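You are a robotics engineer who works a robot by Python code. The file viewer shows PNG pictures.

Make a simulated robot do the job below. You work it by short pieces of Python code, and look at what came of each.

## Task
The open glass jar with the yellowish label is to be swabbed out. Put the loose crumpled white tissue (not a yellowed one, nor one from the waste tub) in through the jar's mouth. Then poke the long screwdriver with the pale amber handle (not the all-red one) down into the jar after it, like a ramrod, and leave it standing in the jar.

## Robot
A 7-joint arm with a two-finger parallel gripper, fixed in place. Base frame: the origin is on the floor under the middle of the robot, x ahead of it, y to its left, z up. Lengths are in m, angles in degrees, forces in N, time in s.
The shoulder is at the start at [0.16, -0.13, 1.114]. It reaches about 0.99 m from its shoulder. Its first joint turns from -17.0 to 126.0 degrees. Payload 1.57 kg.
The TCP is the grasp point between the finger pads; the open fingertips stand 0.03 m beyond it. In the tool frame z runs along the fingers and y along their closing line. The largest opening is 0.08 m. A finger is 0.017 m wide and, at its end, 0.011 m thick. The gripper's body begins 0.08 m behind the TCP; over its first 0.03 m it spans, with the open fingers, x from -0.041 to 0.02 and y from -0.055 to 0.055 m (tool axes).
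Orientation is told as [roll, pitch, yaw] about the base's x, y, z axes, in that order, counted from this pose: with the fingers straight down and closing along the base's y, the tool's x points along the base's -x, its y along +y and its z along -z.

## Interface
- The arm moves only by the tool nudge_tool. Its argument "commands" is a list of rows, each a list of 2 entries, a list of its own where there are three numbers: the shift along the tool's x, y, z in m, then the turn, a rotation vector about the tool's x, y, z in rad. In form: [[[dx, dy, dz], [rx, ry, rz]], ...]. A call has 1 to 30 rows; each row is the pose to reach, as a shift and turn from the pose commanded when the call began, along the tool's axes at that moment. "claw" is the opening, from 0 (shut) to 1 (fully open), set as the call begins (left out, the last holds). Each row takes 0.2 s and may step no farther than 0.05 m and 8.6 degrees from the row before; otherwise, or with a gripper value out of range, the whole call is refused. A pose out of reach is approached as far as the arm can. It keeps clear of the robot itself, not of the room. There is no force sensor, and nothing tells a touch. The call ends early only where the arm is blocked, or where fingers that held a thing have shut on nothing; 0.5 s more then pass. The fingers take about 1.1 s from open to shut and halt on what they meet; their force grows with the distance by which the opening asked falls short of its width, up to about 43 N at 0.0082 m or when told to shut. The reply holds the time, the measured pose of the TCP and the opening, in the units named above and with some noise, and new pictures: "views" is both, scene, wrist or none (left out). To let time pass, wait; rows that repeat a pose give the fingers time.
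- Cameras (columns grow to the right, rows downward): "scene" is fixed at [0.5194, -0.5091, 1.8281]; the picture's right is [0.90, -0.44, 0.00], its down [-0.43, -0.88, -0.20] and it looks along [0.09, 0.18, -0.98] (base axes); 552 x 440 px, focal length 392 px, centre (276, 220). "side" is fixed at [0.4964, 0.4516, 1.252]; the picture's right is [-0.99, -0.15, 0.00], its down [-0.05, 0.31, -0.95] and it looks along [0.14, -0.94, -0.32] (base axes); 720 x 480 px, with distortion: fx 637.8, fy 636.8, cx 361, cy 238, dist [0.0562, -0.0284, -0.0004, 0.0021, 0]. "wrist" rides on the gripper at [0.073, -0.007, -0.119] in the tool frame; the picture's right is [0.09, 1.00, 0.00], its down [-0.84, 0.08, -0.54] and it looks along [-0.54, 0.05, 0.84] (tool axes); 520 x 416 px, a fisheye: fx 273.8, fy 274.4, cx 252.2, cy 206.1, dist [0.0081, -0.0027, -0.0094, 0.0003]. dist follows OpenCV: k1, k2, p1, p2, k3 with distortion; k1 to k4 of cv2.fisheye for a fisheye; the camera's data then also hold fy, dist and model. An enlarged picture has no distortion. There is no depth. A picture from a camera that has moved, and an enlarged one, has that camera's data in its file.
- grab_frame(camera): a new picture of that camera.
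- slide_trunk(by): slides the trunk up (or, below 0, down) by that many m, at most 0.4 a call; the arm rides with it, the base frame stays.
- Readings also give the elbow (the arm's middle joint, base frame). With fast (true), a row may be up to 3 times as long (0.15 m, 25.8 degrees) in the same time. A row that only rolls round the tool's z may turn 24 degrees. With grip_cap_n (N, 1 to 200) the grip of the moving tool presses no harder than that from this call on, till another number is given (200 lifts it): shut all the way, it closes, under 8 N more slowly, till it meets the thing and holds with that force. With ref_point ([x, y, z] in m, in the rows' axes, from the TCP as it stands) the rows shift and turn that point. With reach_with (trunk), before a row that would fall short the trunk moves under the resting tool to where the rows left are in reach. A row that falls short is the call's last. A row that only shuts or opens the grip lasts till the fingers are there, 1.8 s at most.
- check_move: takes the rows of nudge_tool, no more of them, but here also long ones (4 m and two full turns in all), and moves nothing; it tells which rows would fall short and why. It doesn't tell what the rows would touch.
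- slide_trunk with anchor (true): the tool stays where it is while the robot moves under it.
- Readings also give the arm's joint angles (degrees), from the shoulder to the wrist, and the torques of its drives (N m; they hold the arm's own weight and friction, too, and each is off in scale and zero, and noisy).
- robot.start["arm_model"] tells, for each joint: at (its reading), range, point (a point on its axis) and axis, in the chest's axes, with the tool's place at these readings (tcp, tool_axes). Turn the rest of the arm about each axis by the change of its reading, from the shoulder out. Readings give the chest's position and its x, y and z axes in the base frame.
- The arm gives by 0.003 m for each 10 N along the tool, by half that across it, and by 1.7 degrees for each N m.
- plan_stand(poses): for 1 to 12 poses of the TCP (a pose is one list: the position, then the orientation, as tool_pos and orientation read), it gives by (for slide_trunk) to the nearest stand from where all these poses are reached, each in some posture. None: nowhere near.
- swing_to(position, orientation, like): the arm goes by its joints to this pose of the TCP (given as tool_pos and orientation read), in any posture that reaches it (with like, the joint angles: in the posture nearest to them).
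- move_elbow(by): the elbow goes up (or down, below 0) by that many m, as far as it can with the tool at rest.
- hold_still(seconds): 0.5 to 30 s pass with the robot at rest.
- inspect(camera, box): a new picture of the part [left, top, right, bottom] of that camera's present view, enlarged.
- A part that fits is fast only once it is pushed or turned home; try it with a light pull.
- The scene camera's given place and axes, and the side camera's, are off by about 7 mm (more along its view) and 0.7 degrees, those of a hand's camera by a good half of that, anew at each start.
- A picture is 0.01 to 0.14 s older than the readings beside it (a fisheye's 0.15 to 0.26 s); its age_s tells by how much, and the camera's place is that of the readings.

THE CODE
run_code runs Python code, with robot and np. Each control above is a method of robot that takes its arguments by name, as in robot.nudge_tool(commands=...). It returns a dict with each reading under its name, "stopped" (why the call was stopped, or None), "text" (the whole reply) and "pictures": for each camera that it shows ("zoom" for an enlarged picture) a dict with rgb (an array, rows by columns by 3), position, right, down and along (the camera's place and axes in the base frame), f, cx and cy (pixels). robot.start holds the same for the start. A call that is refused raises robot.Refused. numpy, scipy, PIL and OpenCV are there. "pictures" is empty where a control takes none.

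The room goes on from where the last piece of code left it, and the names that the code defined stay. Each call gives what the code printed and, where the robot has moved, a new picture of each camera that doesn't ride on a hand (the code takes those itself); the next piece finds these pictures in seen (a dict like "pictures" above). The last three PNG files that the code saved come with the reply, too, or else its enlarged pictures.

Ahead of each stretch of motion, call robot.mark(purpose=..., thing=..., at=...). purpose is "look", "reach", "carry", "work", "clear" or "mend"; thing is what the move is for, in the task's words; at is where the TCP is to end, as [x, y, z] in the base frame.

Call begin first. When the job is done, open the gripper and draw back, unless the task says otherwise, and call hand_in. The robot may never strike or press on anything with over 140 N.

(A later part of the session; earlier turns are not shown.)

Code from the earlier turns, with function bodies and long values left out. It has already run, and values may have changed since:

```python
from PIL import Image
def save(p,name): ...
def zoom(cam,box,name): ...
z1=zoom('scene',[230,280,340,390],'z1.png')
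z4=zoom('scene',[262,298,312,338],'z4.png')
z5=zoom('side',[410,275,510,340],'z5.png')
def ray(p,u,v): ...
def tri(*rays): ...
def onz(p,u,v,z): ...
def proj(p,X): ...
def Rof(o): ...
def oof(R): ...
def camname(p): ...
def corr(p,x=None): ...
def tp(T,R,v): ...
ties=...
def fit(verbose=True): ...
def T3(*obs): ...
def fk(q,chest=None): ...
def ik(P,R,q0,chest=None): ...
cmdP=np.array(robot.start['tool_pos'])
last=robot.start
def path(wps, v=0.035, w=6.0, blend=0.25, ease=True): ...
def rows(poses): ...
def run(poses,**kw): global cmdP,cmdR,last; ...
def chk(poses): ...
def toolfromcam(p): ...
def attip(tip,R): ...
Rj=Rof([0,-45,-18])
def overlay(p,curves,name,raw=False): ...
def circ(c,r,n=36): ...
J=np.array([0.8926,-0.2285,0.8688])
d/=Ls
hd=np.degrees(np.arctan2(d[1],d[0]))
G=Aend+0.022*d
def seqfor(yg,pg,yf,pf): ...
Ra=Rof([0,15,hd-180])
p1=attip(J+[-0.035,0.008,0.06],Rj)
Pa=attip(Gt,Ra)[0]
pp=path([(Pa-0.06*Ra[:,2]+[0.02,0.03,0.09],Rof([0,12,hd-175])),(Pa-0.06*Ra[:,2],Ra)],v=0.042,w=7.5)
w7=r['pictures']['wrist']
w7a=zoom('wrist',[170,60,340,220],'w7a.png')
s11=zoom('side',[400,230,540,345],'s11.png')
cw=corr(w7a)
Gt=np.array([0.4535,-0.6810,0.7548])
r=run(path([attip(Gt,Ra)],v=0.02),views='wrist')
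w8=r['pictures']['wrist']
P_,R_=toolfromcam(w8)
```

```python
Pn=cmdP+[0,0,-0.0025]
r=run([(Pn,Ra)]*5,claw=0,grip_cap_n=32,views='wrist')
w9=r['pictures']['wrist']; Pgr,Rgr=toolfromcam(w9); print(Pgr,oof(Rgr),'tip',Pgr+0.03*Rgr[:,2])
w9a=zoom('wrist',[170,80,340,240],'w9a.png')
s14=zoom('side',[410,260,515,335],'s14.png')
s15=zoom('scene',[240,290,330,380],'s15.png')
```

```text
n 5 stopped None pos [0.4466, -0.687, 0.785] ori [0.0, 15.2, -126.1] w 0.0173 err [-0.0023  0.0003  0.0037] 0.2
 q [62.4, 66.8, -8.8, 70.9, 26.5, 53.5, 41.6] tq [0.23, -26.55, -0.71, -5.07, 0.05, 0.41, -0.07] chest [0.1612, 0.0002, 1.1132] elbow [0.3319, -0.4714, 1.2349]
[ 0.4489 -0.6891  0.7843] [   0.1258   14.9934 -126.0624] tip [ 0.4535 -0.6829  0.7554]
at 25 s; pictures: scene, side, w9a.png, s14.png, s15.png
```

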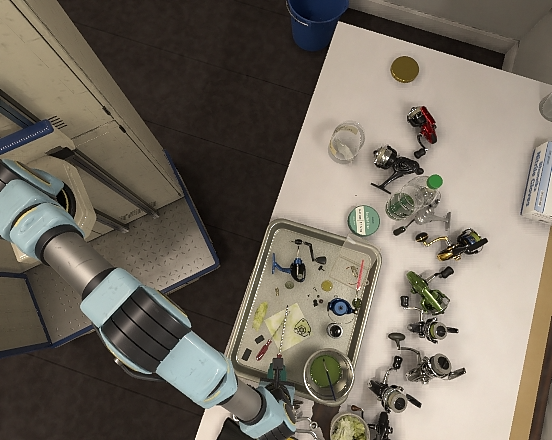

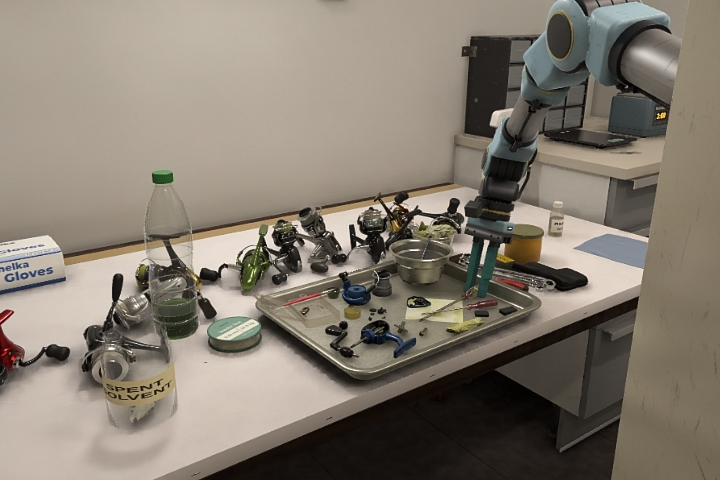

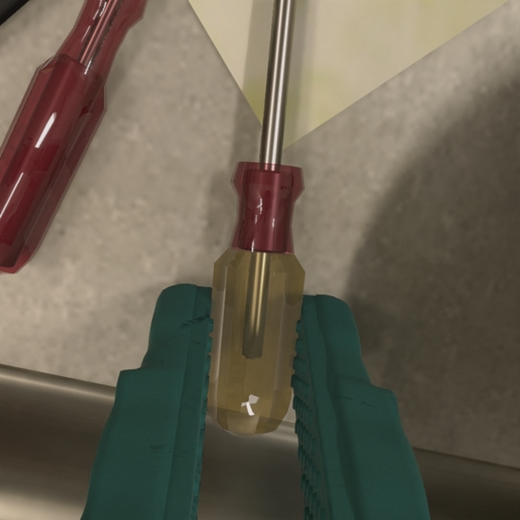

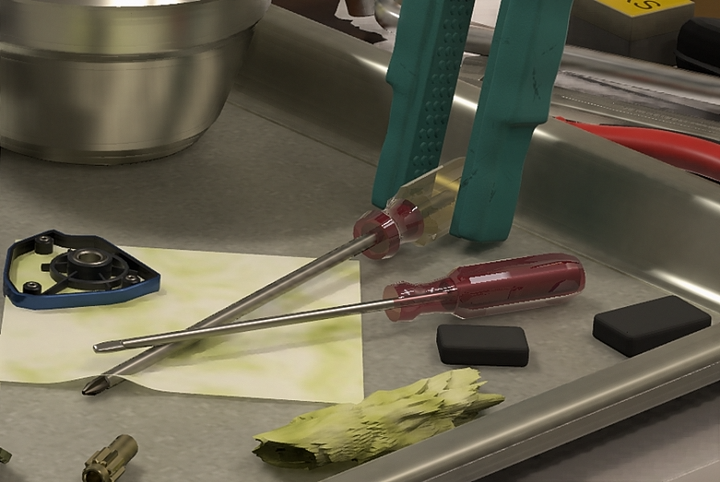

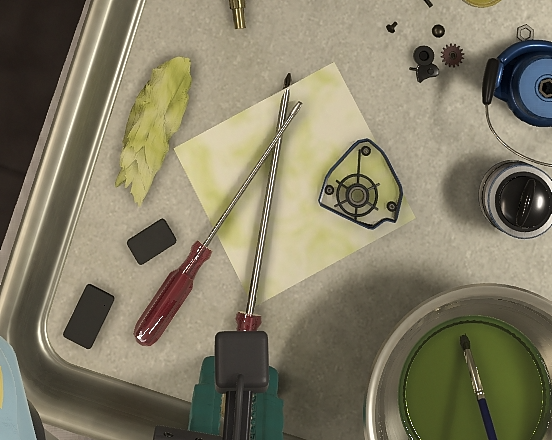

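```python
tip0,e=T3((s15,288.5,73),(s14,83,392)); print(tip0,e)
tipT=Rgr.T@(tip0-Pgr); print('tip in tool',tipT)
def attool(tip,R): return (np.array(tip)-R@tipT,R)
dh=np.array([d[0],d[1],0]);dh/=np.linalg.norm(dh); ya=hd-180
robot.mark(purpose='carry',thing='long screwdriver with the pale amber handle',at=attool([J[0],J[1],0.90],Rof([0,-72,-20]))[0].tolist())
st=[(0.000,1.0,.002),(0.001,3,.003),(0.003,6,.003),(0.007,9,.003),(0.012,11.5,.003),(0.018,13,.003),(0.023,14,.003),(0.026,14.5,.003)]
r=run([attool(tip0-s*dh+[0,0,z],Rof([0,15-a,ya])) for s,a,z in st],views='wrist')
w10=r['pictures']['wrist']; P_,R_=toolfromcam(w10); print('tip',P_+R_@tipT)
s16=zoom('side',[400,255,515,335],'s16.png')
s17=zoom('scene',[240,290,330,380],'s17.png')
```

```text
[ 0.549  -0.5508  0.7533] [0.0002 0.0002]
tip in tool [ 0.1569 -0.0006  0.0741]
n 8 stopped None pos [0.4399, -0.6988, 0.831] ori [0.0, 0.6, -126.1] w 0.0168 err [-0.0014  0.0006  0.0019] 0.1
 q [54.0, 59.5, -16.8, 79.0, 21.5, 44.8, 47.8] tq [-0.51, -27.37, -2.43, -6.15, 0.03, -0.08, 0.03] chest [0.1613, 0.0003, 1.1132] elbow [0.3632, -0.4324, 1.2841]
tip [ 0.5318 -0.5722  0.7575]
at 27 s; pictures: scene, side, s16.png, s17.png
```

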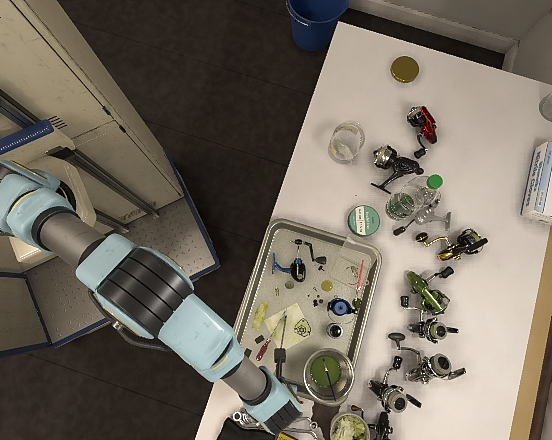

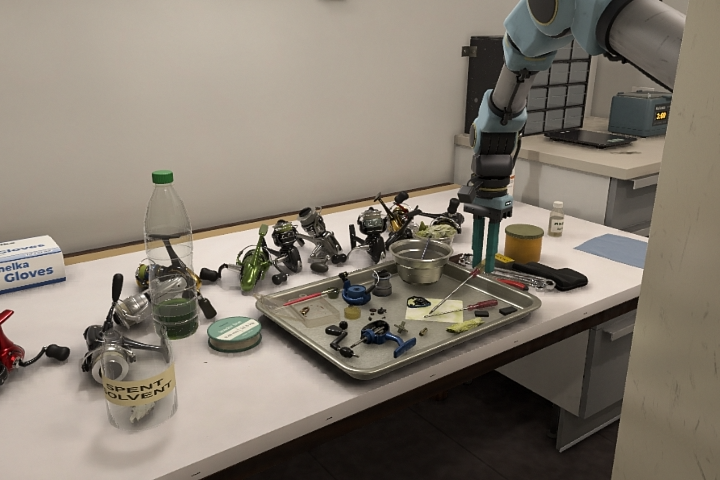

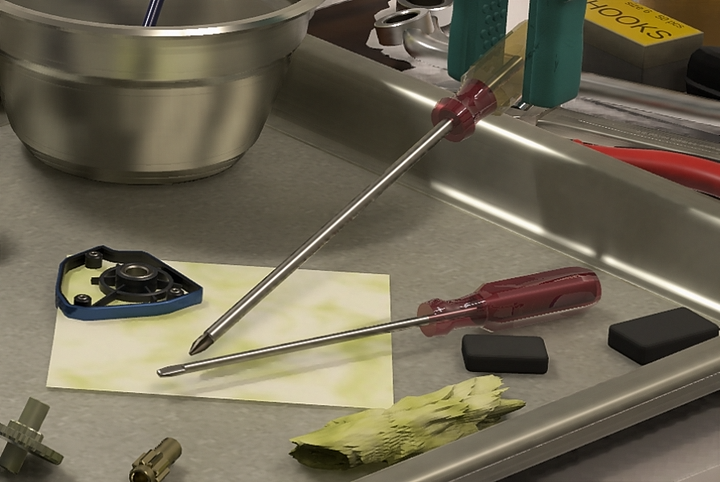

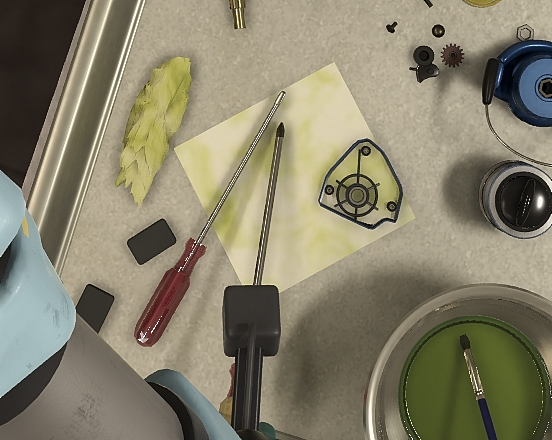

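```python
t1,e=T3((s17,281.5,123),(s16,190,353)); print(t1,e, R_.T@(t1-P_))
w10a=zoom('wrist',[170,80,340,240],'w10a.png')
s18=zoom('scene',[318,114,378,168],'s18.png')
s19=zoom('side',[100,375,190,435],'s19.png')
```

```text
[ 0.5333 -0.5728  0.7582] [0.0002 0.0002] [0.1573 0.0009 0.0734]
at 27 s; pictures: w10a.png, s18.png, s19.png
```

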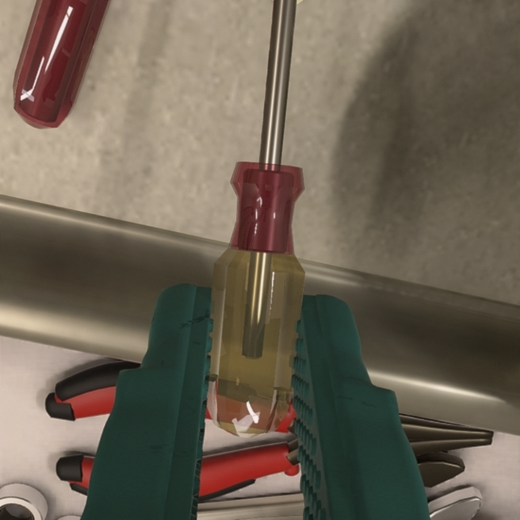

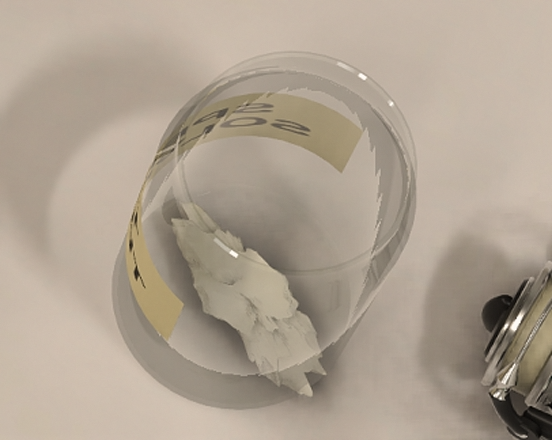

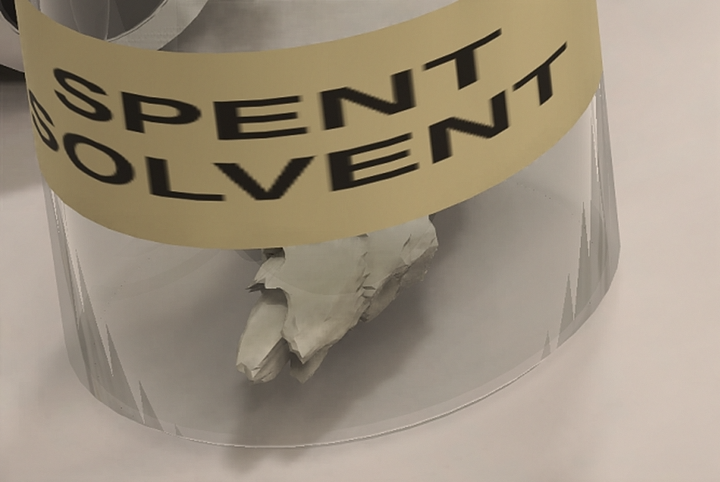

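```python
print('A',T3((s18,178,203),(s19,252,376)),'A2',T3((s18,173,220),(s19,302,357)))
Tc=onz(corr(s18),245,295,0.766); print('tissue mid',Tc, 'B',onz(corr(s18),312,396,0.757))
tipT=np.array([0.1571,0.0002,0.0738])
endT=Rgr.T@(np.array([0.4397,-0.6989,0.7612])-Pgr); axT=(tipT-endT)/np.linalg.norm(tipT-endT); print(endT,axT,np.degrees(np.arctan2(axT[2],axT[0])))
pf=-(90-np.degrees(np.arctan2(axT[2],axT[0])))
Rf=Rof([0,pf,-18]); print(Rf@axT)
tgt=np.array([Tc[0],Tc[1],0.895])
wps=[attool([0.536,-0.572,0.80],Rof([0,-3,ya+2])),attool([0.60,-0.51,0.90],Rof([0,-28,-95])),attool([0.76,-0.36,0.925],Rof([0,-56,-50])),attool(tgt+[-0.004,-0.004,0.02],Rf),attool(tgt,Rf)]
pp=path(wps,v=0.038,w=7.0); chk(pp)
q=np.array(last['joint angles'])
for P,R in pp:
    q,e=ik(P,R,q); print(P,P+R@tipT,q.round(0))
```

```text
A (array([ 0.8896, -0.1915,  0.7613]), array([0.0011, 0.0011])) A2 (array([ 0.8842, -0.1967,  0.762 ]), array([0.0007, 0.0007]))
tissue mid [ 0.8918 -0.2343  0.766 ] B [ 0.8982 -0.2758  0.757 ]
[-0.0189 -0.0017  0.0189] [0.9546 0.0102 0.2979] 17.33013473648898
[ 0.0032  0.0097 -0.9999]
every row is in reach
[ 0.4433 -0.6992  0.841 ] [ 0.5348 -0.572   0.7664] [ 53.  59. -18.  79.  21.  45.  48.]
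[ 0.4488 -0.6976  0.864 ] [ 0.5364 -0.5705  0.7847] [ 51.  56. -19.  80.  19.  46.  49.]
[ 0.4633 -0.6903  0.8943] [ 0.5423 -0.563   0.8065] [ 47.  53. -21.  82.  17.  45.  50.]
[ 0.4845 -0.6778  0.9204] [ 0.5517 -0.551   0.8227] [ 43.  50. -22.  85.  14.  43.  50.]
[ 0.507  -0.6642  0.9455] [ 0.5617 -0.5393  0.8381] [ 38.  47. -24.  87.  11.  41.  51.]
[ 0.5295 -0.6506  0.9706] [ 0.5717 -0.5293  0.8539] [ 33.  45. -27.  88.   8.  39.  52.]
[ 0.5521 -0.637   0.9958] [ 0.5819 -0.5209  0.8702] [ 27.  43. -29.  89.   4.  38.  53.]
[ 0.5746 -0.6228  1.0201] [ 0.5925 -0.5133  0.8866] [ 22.  41. -31.  90.   0.  37.  54.]
[ 0.597  -0.6033  1.0378] [ 0.6051 -0.5015  0.8975] [ 17.  39. -33.  92.  -3.  35.  55.]
[ 0.6194 -0.5778  1.0478] [ 0.6203 -0.484   0.9017] [ 12.  38. -35.  95.  -6.  31.  56.]
[ 0.6417 -0.5499  1.0547] [ 0.637  -0.4648  0.9034] [  6.  37. -38.  98.  -9.  26.  58.]
[ 0.664  -0.5219  1.0616] [ 0.6547 -0.4463  0.9056] [ -0.  36. -41. 101. -11.  21.  59.]
[ 0.6863 -0.494   1.0685] [ 0.6734 -0.4285  0.9083] [ -7.  36. -44. 103. -14.  17.  61.]
[ 0.7086 -0.4661  1.0754] [ 0.693  -0.4112  0.9115] [-13.  37. -48. 105. -16.  13.  62.]
[ 0.731  -0.4382  1.0823] [ 0.7138 -0.3943  0.9152] [-15.  36. -46. 106. -38.  11.  82.]
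[ 0.7533 -0.4102  1.0892] [ 0.7356 -0.3776  0.9196] [-15.  35. -41. 106. -68.  12. 108.]
[ 0.774  -0.3823  1.0938] [ 0.7582 -0.3599  0.9224] [-15.  34. -37. 107. -92.  14. 128.]
[ 0.7923 -0.3545  1.0947] [ 0.781  -0.3402  0.9221] [ -11.   32.  -28.  108. -112.   18.  143.]
[ 0.8088 -0.3266  1.0931] [ 0.8042 -0.3186  0.9197] [  -7.   31.  -20.  109. -127.   23.  154.]
[ 0.8253 -0.2988  1.0913] [ 0.828  -0.2961  0.9178] [  -4.   32.  -14.  110. -139.   28.  161.]
[ 0.8417 -0.271   1.0895] [ 0.8523 -0.2729  0.9163] [  -2.   33.  -10.  110. -148.   32.  166.]
[ 0.8571 -0.2453  1.0842] [ 0.8752 -0.2508  0.9116] [  -1.   35.   -6.  110. -156.   36.  169.]
[ 0.8668 -0.2298  1.0782] [ 0.8892 -0.2368  0.9063] [   0.   36.   -5.  109. -160.   39.  171.]
[ 0.8692 -0.2272  1.067 ] [ 0.8918 -0.2343  0.895 ] [  -0.   38.   -5.  109. -160.   40.  171.]
at 27 s; pictures: scene, side
```

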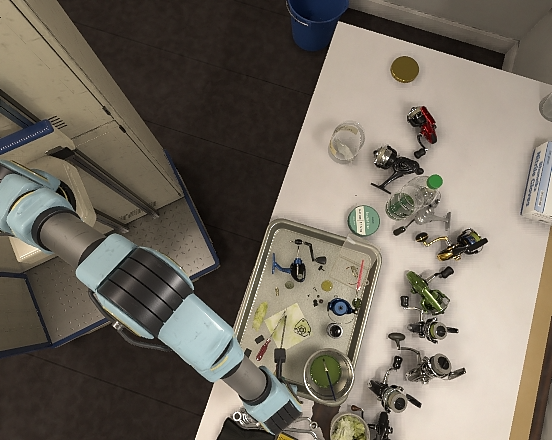

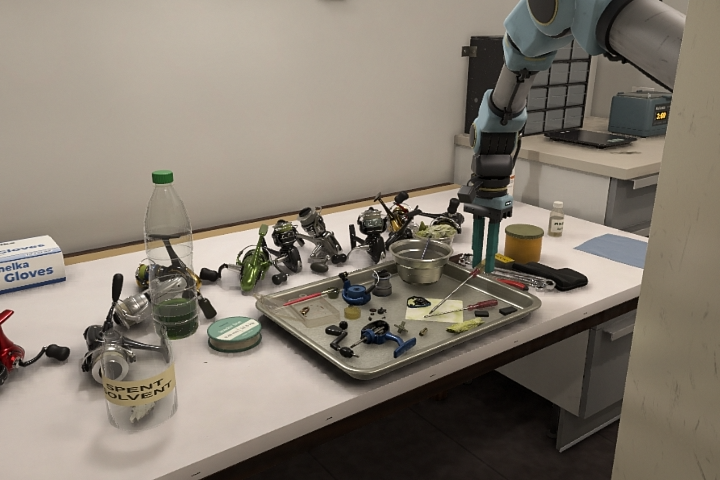

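```python
wps=[attool([0.536,-0.574,0.80],Rof([0,-3,ya+4])),(np.array([0.60,-0.56,1.00]),Rof([0,-22,-62])),(np.array([0.745,-0.385,1.08]),Rof([0,-50,-29])),attool(tgt+[-0.004,-0.004,0.02],Rf),attool(tgt,Rf)]
pp=path(wps,v=0.038,w=7.0); chk(pp+[attool([Tc[0],Tc[1],0.757],Rf)])
q=np.array(last['joint angles'])
for P,R in pp:
    q,e=ik(P,R,q); print(P,P+R@tipT,q.round(0))
```

```text
every row is in reach
[ 0.4443 -0.7004  0.841 ] [ 0.5349 -0.5724  0.7664] [ 53.  59. -17.  79.  21.  45.  48.]
[ 0.4509 -0.7005  0.8628] [ 0.5356 -0.5711  0.784 ] [ 52.  57. -18.  79.  19.  46.  48.]
[ 0.4634 -0.6938  0.8868] [ 0.5365 -0.5609  0.8023] [ 49.  54. -19.  81.  17.  45.  46.]
[ 0.4786 -0.6797  0.9015] [ 0.537  -0.543   0.8118] [ 47.  51. -18.  84.  15.  42.  43.]
[ 0.4945 -0.6641  0.9144] [ 0.5371 -0.5252  0.8193] [ 45.  48. -18.  87.  13.  39.  40.]
[ 0.5103 -0.6485  0.9272] [ 0.537  -0.5094  0.8269] [ 43.  46. -17.  90.  11.  37.  37.]
[ 0.5261 -0.6329  0.9401] [ 0.5371 -0.4955  0.8345] [ 41.  43. -16.  93.   9.  34.  35.]
[ 0.5419 -0.6172  0.9529] [ 0.5374 -0.4836  0.8422] [ 39.  41. -15.  95.   6.  32.  32.]
[ 0.5578 -0.6016  0.9657] [ 0.5383 -0.4737  0.8501] [ 37.  39. -15.  97.   4.  30.  29.]
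[ 0.5736 -0.586   0.9786] [ 0.5399 -0.4655  0.8583] [ 35.  37. -14.  99.   2.  28.  27.]
[ 0.5898 -0.5699  0.9914] [ 0.5433 -0.4586  0.8666] [ 33.  35. -13. 101.  -0.  26.  24.]
[ 0.6083 -0.5494  1.004 ] [ 0.5539 -0.4491  0.8732] [ 31.  33. -12. 103.  -2.  23.  22.]
[ 0.6297 -0.5241  1.0164] [ 0.5728 -0.436   0.8781] [ 28.  30. -12. 106.  -4.  18.  22.]
[ 0.652  -0.4972  1.0287] [ 0.5956 -0.4217  0.883 ] [ 24.  28. -12. 109.  -6.  12.  22.]
[ 0.6743 -0.4703  1.041 ] [ 0.6199 -0.4077  0.8885] [ 20.  27. -14. 111.  -7.   7.  22.]
[ 0.6966 -0.4434  1.0533] [ 0.6456 -0.3938  0.895 ] [ 15.  26. -16. 112.  -8.   2.  22.]
[ 0.7189 -0.4165  1.0656] [ 0.6728 -0.3799  0.9023] [ 11.  25. -18. 114.  -9.  -3.  20.]
[ 0.7413 -0.3891  1.0756] [ 0.7022 -0.364   0.9084] [  5.  26. -20. 114.  -8.  -7.  19.]
[ 0.764  -0.3607  1.0809] [ 0.7344 -0.3441  0.9106] [ -0.  27. -23. 115.  -5. -13.  17.]
[ 0.7868 -0.3316  1.0824] [ 0.7684 -0.3211  0.9101] [ -6.  29. -26. 115.  -1. -18.  16.]
[ 0.8096 -0.3024  1.0837] [ 0.8029 -0.2975  0.9104] [-10.  31. -28. 114.   3. -23.  14.]
[ 0.8324 -0.2732  1.0851] [ 0.8376 -0.2736  0.9116] [-14.  34. -29. 112.   7. -28.  13.]
[ 0.8536 -0.2463  1.0825] [ 0.8696 -0.251   0.9098] [-15.  37. -27. 111.  11. -32.  10.]
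[ 0.8666 -0.2299  1.0783] [ 0.889  -0.2369  0.9063] [-15.  38. -25. 109.  13. -35.   7.]
[ 0.8692 -0.2272  1.067 ] [ 0.8918 -0.2343  0.895 ] [-15.  40. -24. 109.  14. -36.   8.]
at 27 s; pictures: scene, side
```

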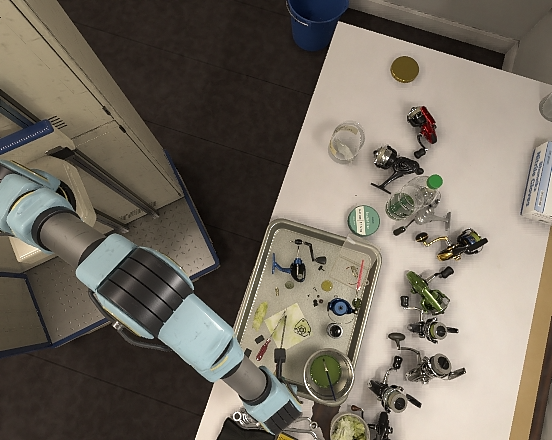

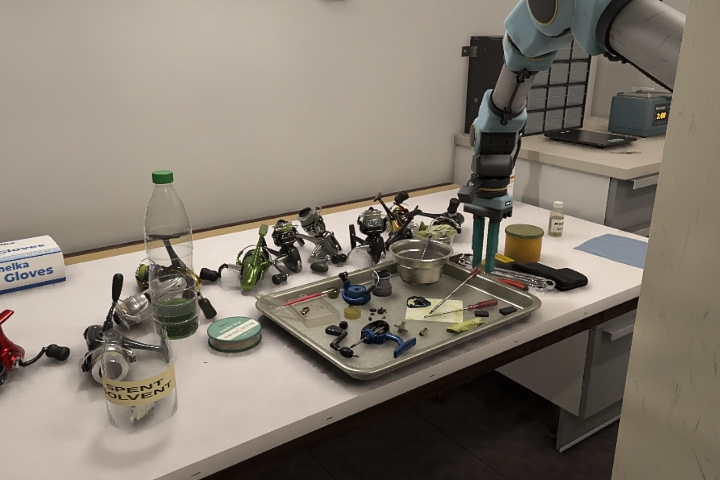

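```python
robot.mark(purpose='carry',thing='long screwdriver with the pale amber handle',at=pp[-1][0].tolist())
r=run(pp,views='wrist')
w11=r['pictures']['wrist']; P_,R_=toolfromcam(w11); print('tip',P_+R_@tipT)
s20=zoom('side',[30,130,330,440],'s20.png')
s21=zoom('scene',[310,85,400,170],'s21.png')
w11a=zoom('wrist',[170,80,340,240],'w11a.png')
print(proj(corr(s20),P_+R_@tipT),proj(corr(s21),P_+R_@tipT))
```

```text
n 25 stopped stopped in row 22: the held thing left the tool; the commanded pose is now the measured one pos [0.8178, -0.2904, 1.0859] ori [1.5, -64.1, -23.5] w 0.0 err [-0.0514 -0.0632  0.0189] 9.51
 q [-6.4, 30.7, -21.1, 113.8, 9.6, -26.0, 5.9] tq [0.47, -20.2, -1.51, -6.76, -0.08, -0.98, -0.02] chest [0.16, -0.0001, 1.1129] elbow [0.3971, -0.1159, 1.4419]
tip [ 0.8174 -0.2871  0.9123]
[[322.2691 243.907 ]] [[191.616  384.0489]]
at 32 s; pictures: scene, side, s20.png, s21.png, w11a.png
```

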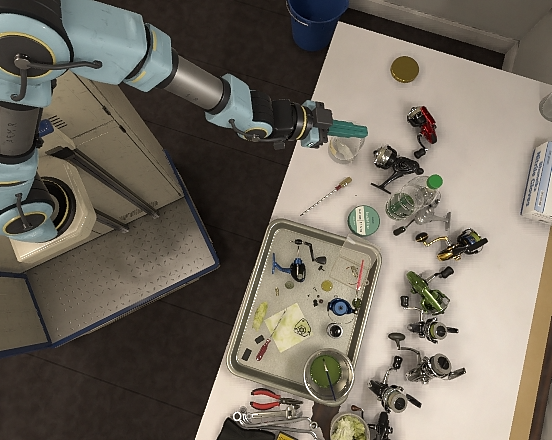

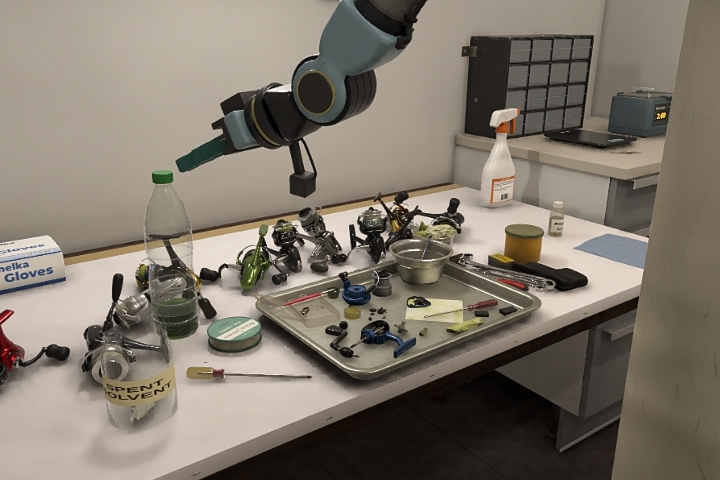

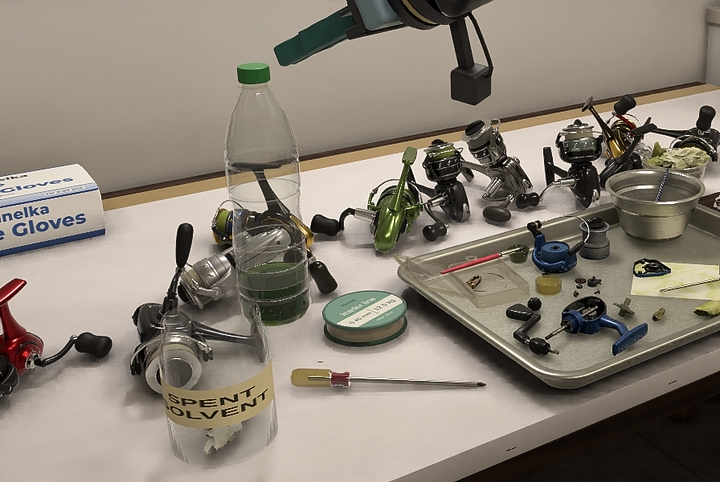

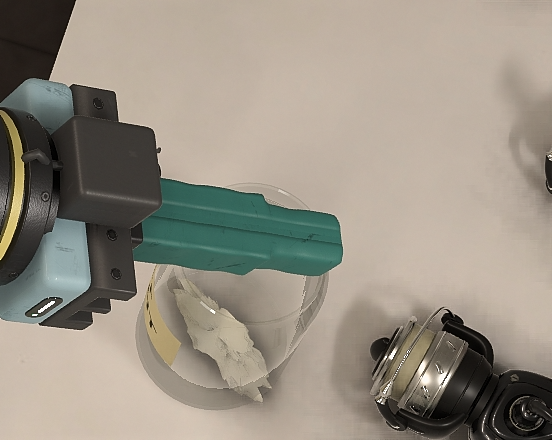

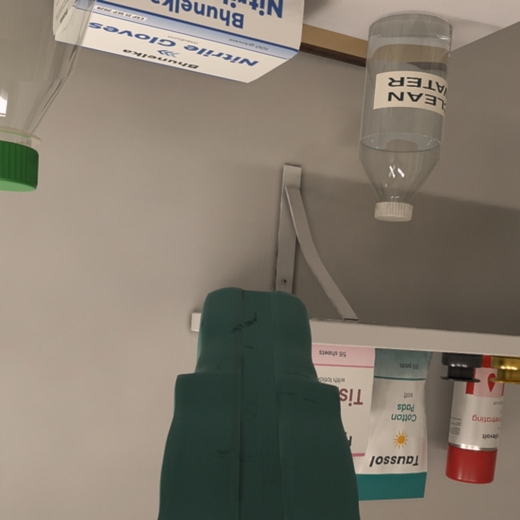

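```python
cmdP,cmdR=P_.copy(),R_.copy()
print(r['text'])
m1=zoom('scene',[290,160,370,224],'m1.png')
m2=zoom('side',[175,335,325,405],'m2.png')
a=np.asarray(robot.start['pictures']['scene']['rgb']).astype(float); b=np.asarray(seen['scene']['rgb']).astype(float)
df=np.clip(np.abs(a-b)*3,0,255).astype(np.uint8)[100:440,200:520]
Image.fromarray(df).resize((960,1020)).save('diff.png')
```

```text
t: 31.8
tool_pos: [0.8178, -0.2904, 1.0859]
orientation: [1.5, -64.1, -23.5]
gripper_width: 0.0
joint angles: [-6.4, 30.7, -21.1, 113.8, 9.6, -26.0, 5.9]
joint torques: [0.47, -20.2, -1.51, -6.76, -0.08, -0.98, -0.02]
elbow: [0.3971, -0.1159, 1.4419]
joints allow a turn about the tool's z of: [300.0, -190.0]
trunk travel left (down, up): [-0.689, 0.101]
chest position: [0.16, -0.0001, 1.1129]
chest axes: [[1.0, 0.0001, -0.0006], [-0.0001, 1.0, -0.0001], [0.0006, 0.0001, 1.0]]
stopped in row 22: the held thing left the tool; the commanded pose is now the measured one
at 32 s; pictures: m1.png, m2.png, diff.png
```

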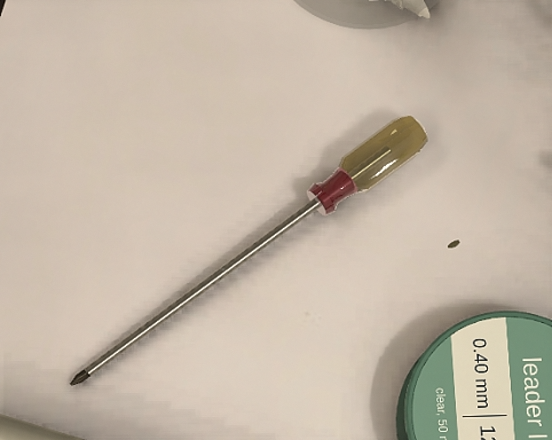

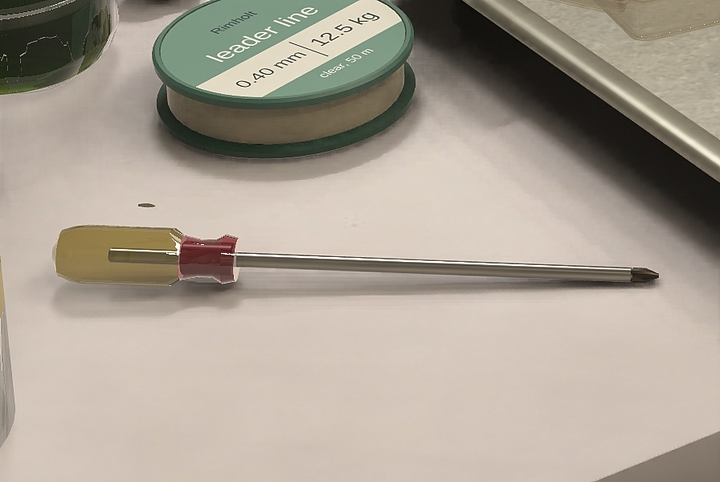

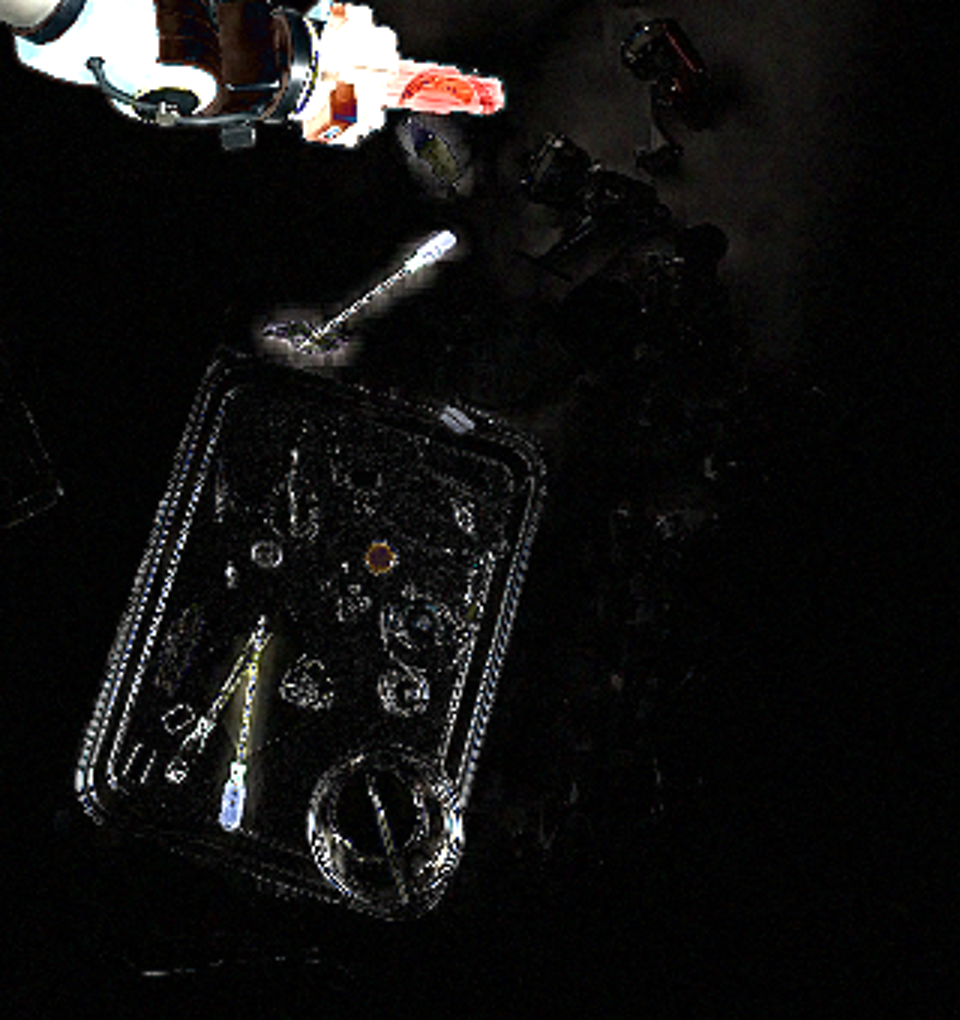

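```python
m3=zoom('scene',[262,195,392,300],'m3.png')
m4=zoom('side',[250,270,430,390],'m4.png')
m5=zoom('scene',[326,170,360,197],'m5.png')
tipN,e=T3((m1,70,384),(m2,660,275)); print(tipN,e)
colN,e=T3((m1,317,202),(m2,236,260)); print(colN,e)
endN,e=T3((m1,421,124),(m2,53,253)); print(endN,e)
pinN,e=T3((m1,390,147),(m2,108,255)); print(pinN,e)
dN=(tipN-endN); print(np.linalg.norm(dN),np.degrees(np.arctan2(dN[1],dN[0]))); dN/=np.linalg.norm(dN); print(dN)
print('paper corner start',onz(corr(z4),22,245,0.7525),'after grasp',onz(corr(s15),174,149,0.7525))
```

```text
[ 0.6915 -0.3473  0.7514] [0.0001 0.0001]
[ 0.8176 -0.3253  0.7576] [0.0003 0.0003]
[ 0.8715 -0.3155  0.7607] [0.0003 0.0003]
[ 0.8554 -0.3183  0.7599] [0.0002 0.0002]
0.18299344377340535 -169.96626612805755
[-0.9834 -0.174  -0.0507]
paper corner start [ 0.474  -0.5584  0.7525] after grasp [ 0.4743 -0.5591  0.7525]
at 32 s; pictures: m3.png, m4.png, m5.png
```

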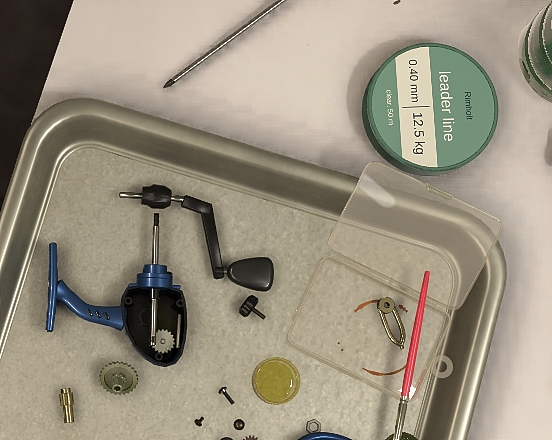

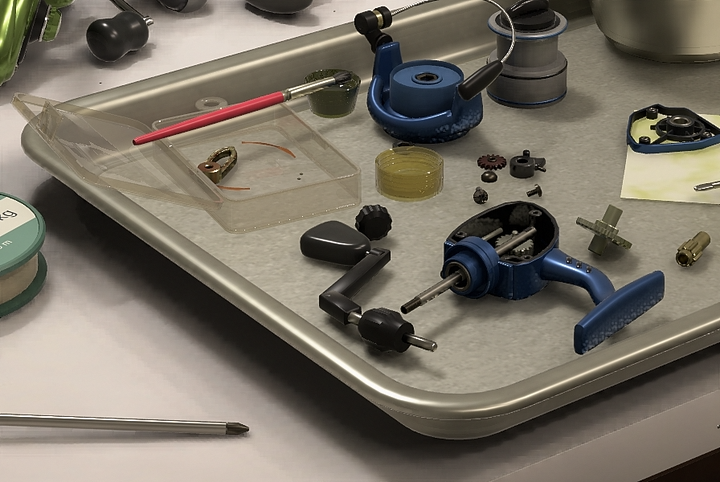

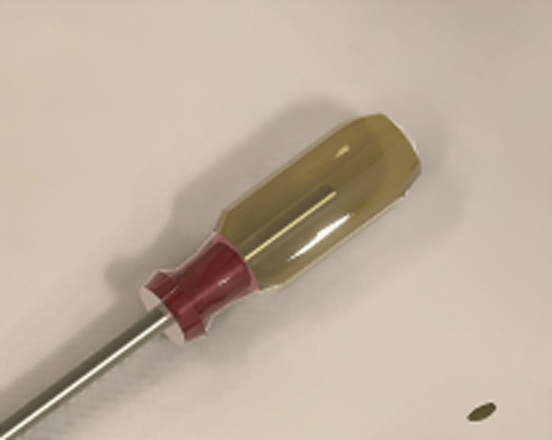

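```python
yN=np.degrees(np.arctan2(-dN[1],-dN[0])); RN=Rof([0,0,yN])
GN=endN+0.0235*dN; print(GN,yN)
wps=[attip([GN[0]-0.004,GN[1]-0.002,0.90],Rof([0,-6,yN-5])),attip([GN[0],GN[1],0.795],RN)]
pp=path(wps,v=0.035,w=7); chk(pp+[attip([GN[0],GN[1],0.751],RN)])
q=np.array(last['joint angles'])
for P,R in pp[::2]:
    q,e=ik(P,R,q); print(P,q.round(0))
robot.mark(purpose='mend',thing='long screwdriver with the pale amber handle',at=attip([GN[0],GN[1],0.7515],RN)[0].tolist())
r=run(pp,claw=0.45,views='wrist')
w12=r['pictures']['wrist']; P_,R_=toolfromcam(w12); print(P_,oof(R_),'tip',P_+0.03*R_[:,2])
w12a=zoom('wrist',[170,60,340,220],'w12a.png')
s22=zoom('side',[90,230,330,430],'s22.png')
s23=zoom('scene',[300,110,400,200],'s23.png')
```

```text
[ 0.8484 -0.3196  0.7595] 10.033733871942434
every row is in reach
[ 0.8187 -0.2908  1.0805] [ -5.  31. -20. 113.   8. -24.   6.]
[ 0.8227 -0.2963  1.0539] [  4.  32. -12. 108.  -0. -12.   6.]
[ 0.8274 -0.3028  1.0221] [ 14.  35.   0. 100.  -4.   4.  -1.]
[ 0.8322 -0.3094  0.9902] [20. 41.  6. 90. -4. 20. -8.]
[ 0.837  -0.316   0.9583] [ 21.  49.   8.  78.  -5.  38. -14.]
[ 0.8417 -0.3209  0.9195] [ 20.  58.   8.  65.  -6.  52. -18.]
[ 0.8462 -0.3203  0.8576] [ 19.  66.   8.  57.  -7.  56. -20.]
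[ 0.8484 -0.3196  0.825 ] [ 18.  71.   7.  52.  -8.  57. -22.]
n 15 stopped None pos [0.8459, -0.3219, 0.8266] ori [0.3, 0.0, 9.9] w 0.0358 err [-0.0025 -0.0023  0.0016] 0.33
 q [20.0, 70.6, 10.3, 52.7, -11.2, 57.5, -20.3] tq [-0.11, -30.36, 1.26, -7.35, -0.13, -0.03, 0.0] chest [0.1602, -0.0003, 1.1128] elbow [0.5296, -0.2588, 1.2126]
[ 0.8472 -0.3215  0.8243] [0.3854 0.0754 9.8185] tip [ 0.8472 -0.3213  0.7943]
at 35 s; pictures: scene, side, w12a.png, s22.png, s23.png
```

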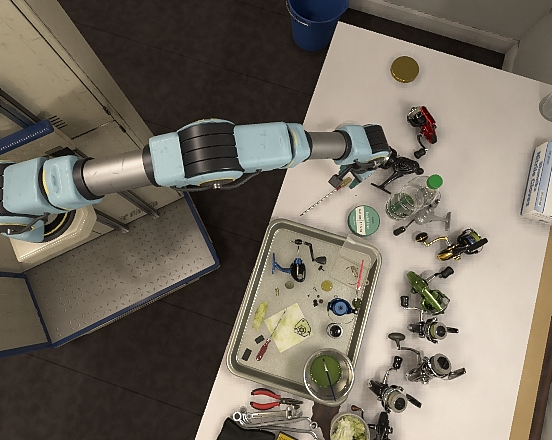

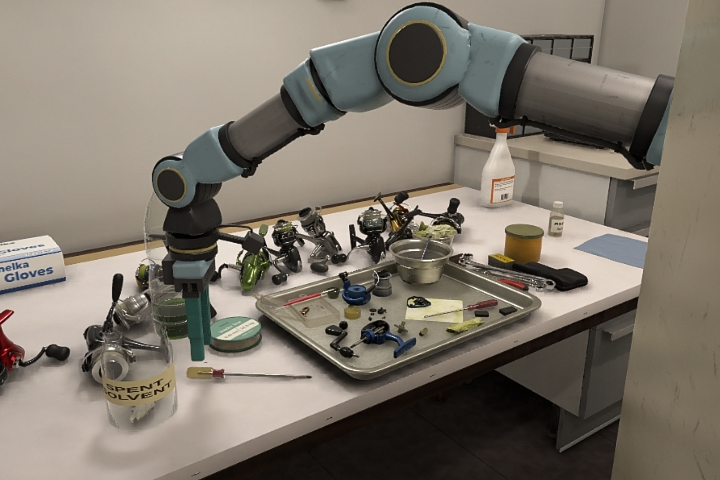

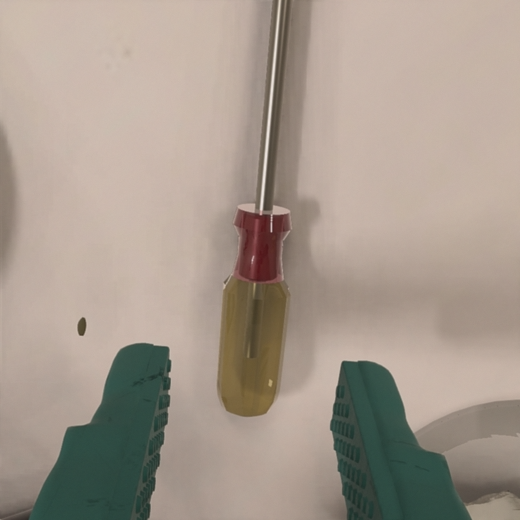

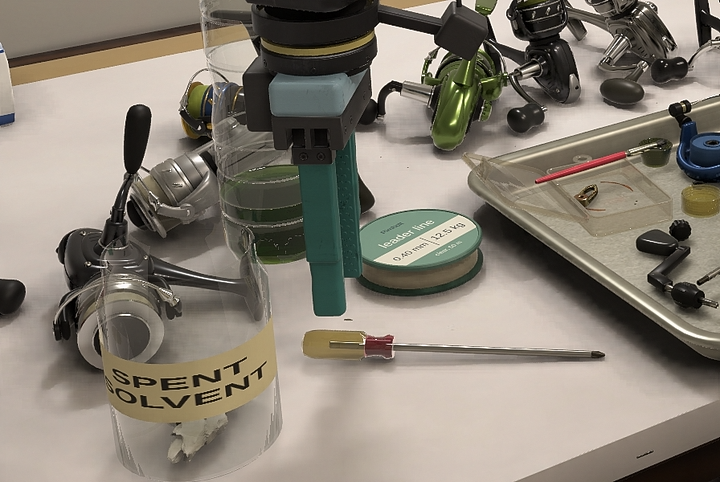

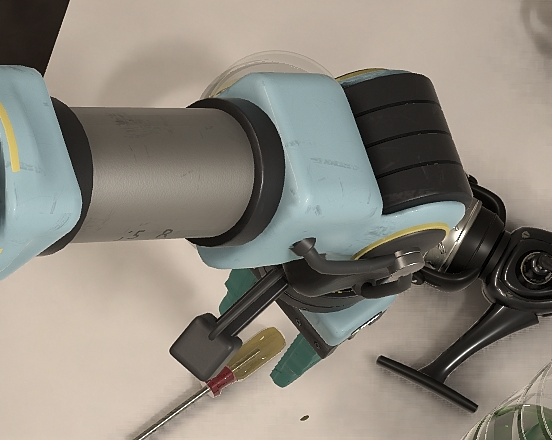

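```python
ties['speck'].append((w12a,82,326)); ties['speck'].append((m1,453.5,244)); ties['speck'].append((m2,147,205.5))
ties['colN']=[(m1,317,202),(m2,236,260),(w12a,263.5,210)]
ties.pop('pinend')
CAL=fit(False)
print('speck',T3(*ties['speck'])); print('col',T3(*ties['colN']))
cw=corr(w12a); a,b=onz(cw,222,320,0.7595),onz(cw,287,324,0.7595); print((a+b)/2,np.linalg.norm(a-b),'barrel',onz(cw,256,290,0.759),onz(cw,248,395,0.76))
r=run(path([attip([GN[0]+0.001,GN[1]+0.001,0.7500],RN)],v=0.013),views='wrist')
w13=r['pictures']['wrist']; P_,R_=toolfromcam(w13); print(P_,oof(R_),'tip',P_+0.03*R_[:,2])
w13a=zoom('wrist',[170,80,340,240],'w13a.png')
s24=zoom('side',[165,335,265,405],'s24.png')
save(w13,'w13.png')
```

```text
speck (array([ 0.8626, -0.3652,  0.7494]), array([0.0004, 0.0004, 0.0004, 0.0003, 0.0004, 0.0003, 0.0001]))
col (array([ 0.818 , -0.3257,  0.7574]), array([0.0005, 0.    , 0.0005]))
[ 0.8455 -0.321   0.7595] 0.016767859077468198 barrel [ 0.8374 -0.3228  0.759 ] [ 0.866  -0.3174  0.76  ]
n 6 stopped None pos [0.8492, -0.3175, 0.78] ori [0.2, 0.0, 9.8] w 0.0358 err [-0.0002  0.0011  0.    ] 0.31
 q [19.4, 75.4, 9.9, 50.1, -11.4, 55.3, -20.1] tq [-0.09, -30.3, 1.45, -6.94, -0.06, 0.01, -0.08] chest [0.1602, -0.0003, 1.1127] elbow [0.5404, -0.2565, 1.1802]
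[ 0.848  -0.3193  0.7793] [ 0.3355 -0.0766  9.8244] tip [ 0.848  -0.3191  0.7493]
at 37 s; pictures: scene, side, w13a.png, s24.png, w13.png
```

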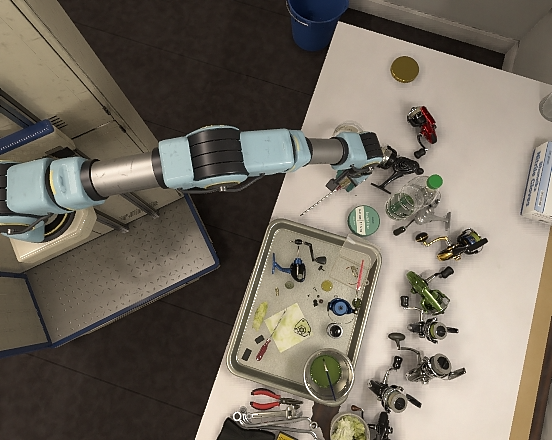

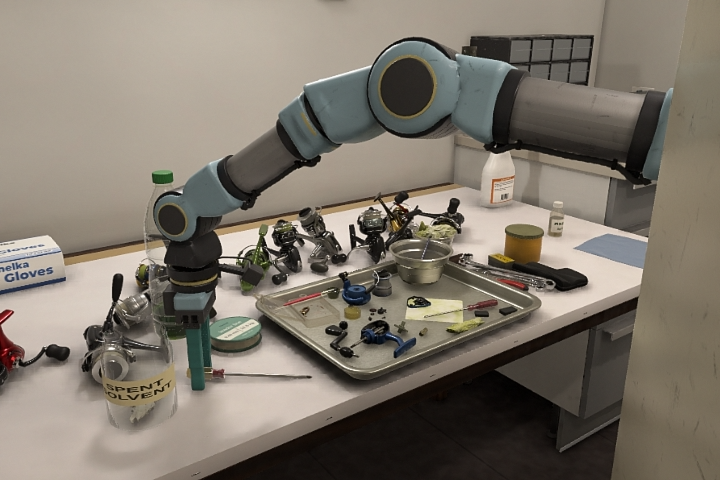

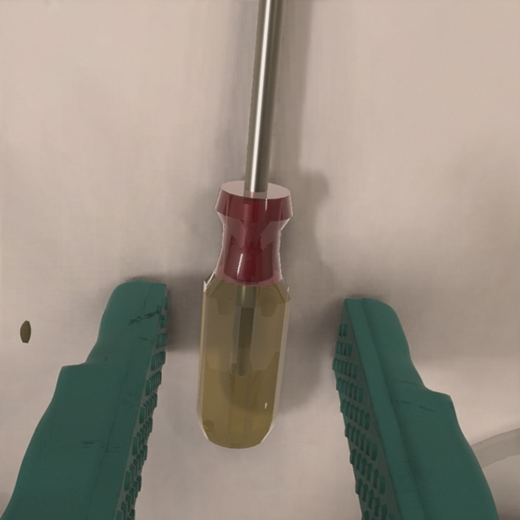

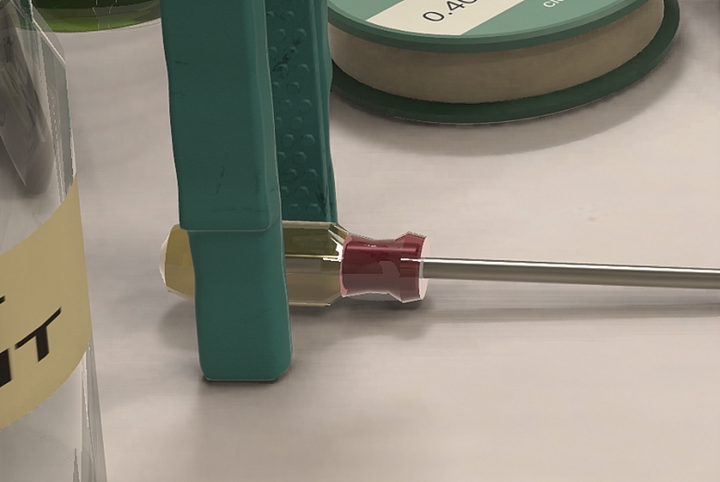

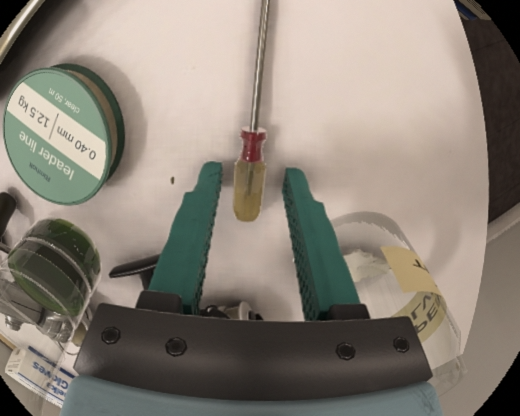

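```python
r=run([(cmdP,cmdR)],claw=0,grip_cap_n=22,views='wrist')
w14=r['pictures']['wrist']; Pgr,Rgr=toolfromcam(w14); print(Pgr,oof(Rgr),'tip',Pgr+0.03*Rgr[:,2])
w14a=zoom('wrist',[170,80,340,240],'w14a.png')
s25=zoom('side',[175,335,325,405],'s25.png')
s26=zoom('scene',[290,160,370,224],'s26.png')
```

```text
n 1 stopped None pos [0.8481, -0.319, 0.7801] ori [0.3, 0.1, 9.8] w 0.0172 err [-0.0013 -0.0004  0.0001] 0.39
 q [19.4, 75.4, 9.9, 50.1, -11.4, 55.5, -20.2] tq [0.83, -30.24, 1.25, -7.19, -0.17, -0.04, -0.1] chest [0.1602, -0.0003, 1.1127] elbow [0.5404, -0.2565, 1.1802]
[ 0.8477 -0.3184  0.7794] [0.3883 0.1359 9.7753] tip [ 0.8476 -0.3182  0.7494]
at 39 s; pictures: scene, side, w14a.png, s25.png, s26.png
```

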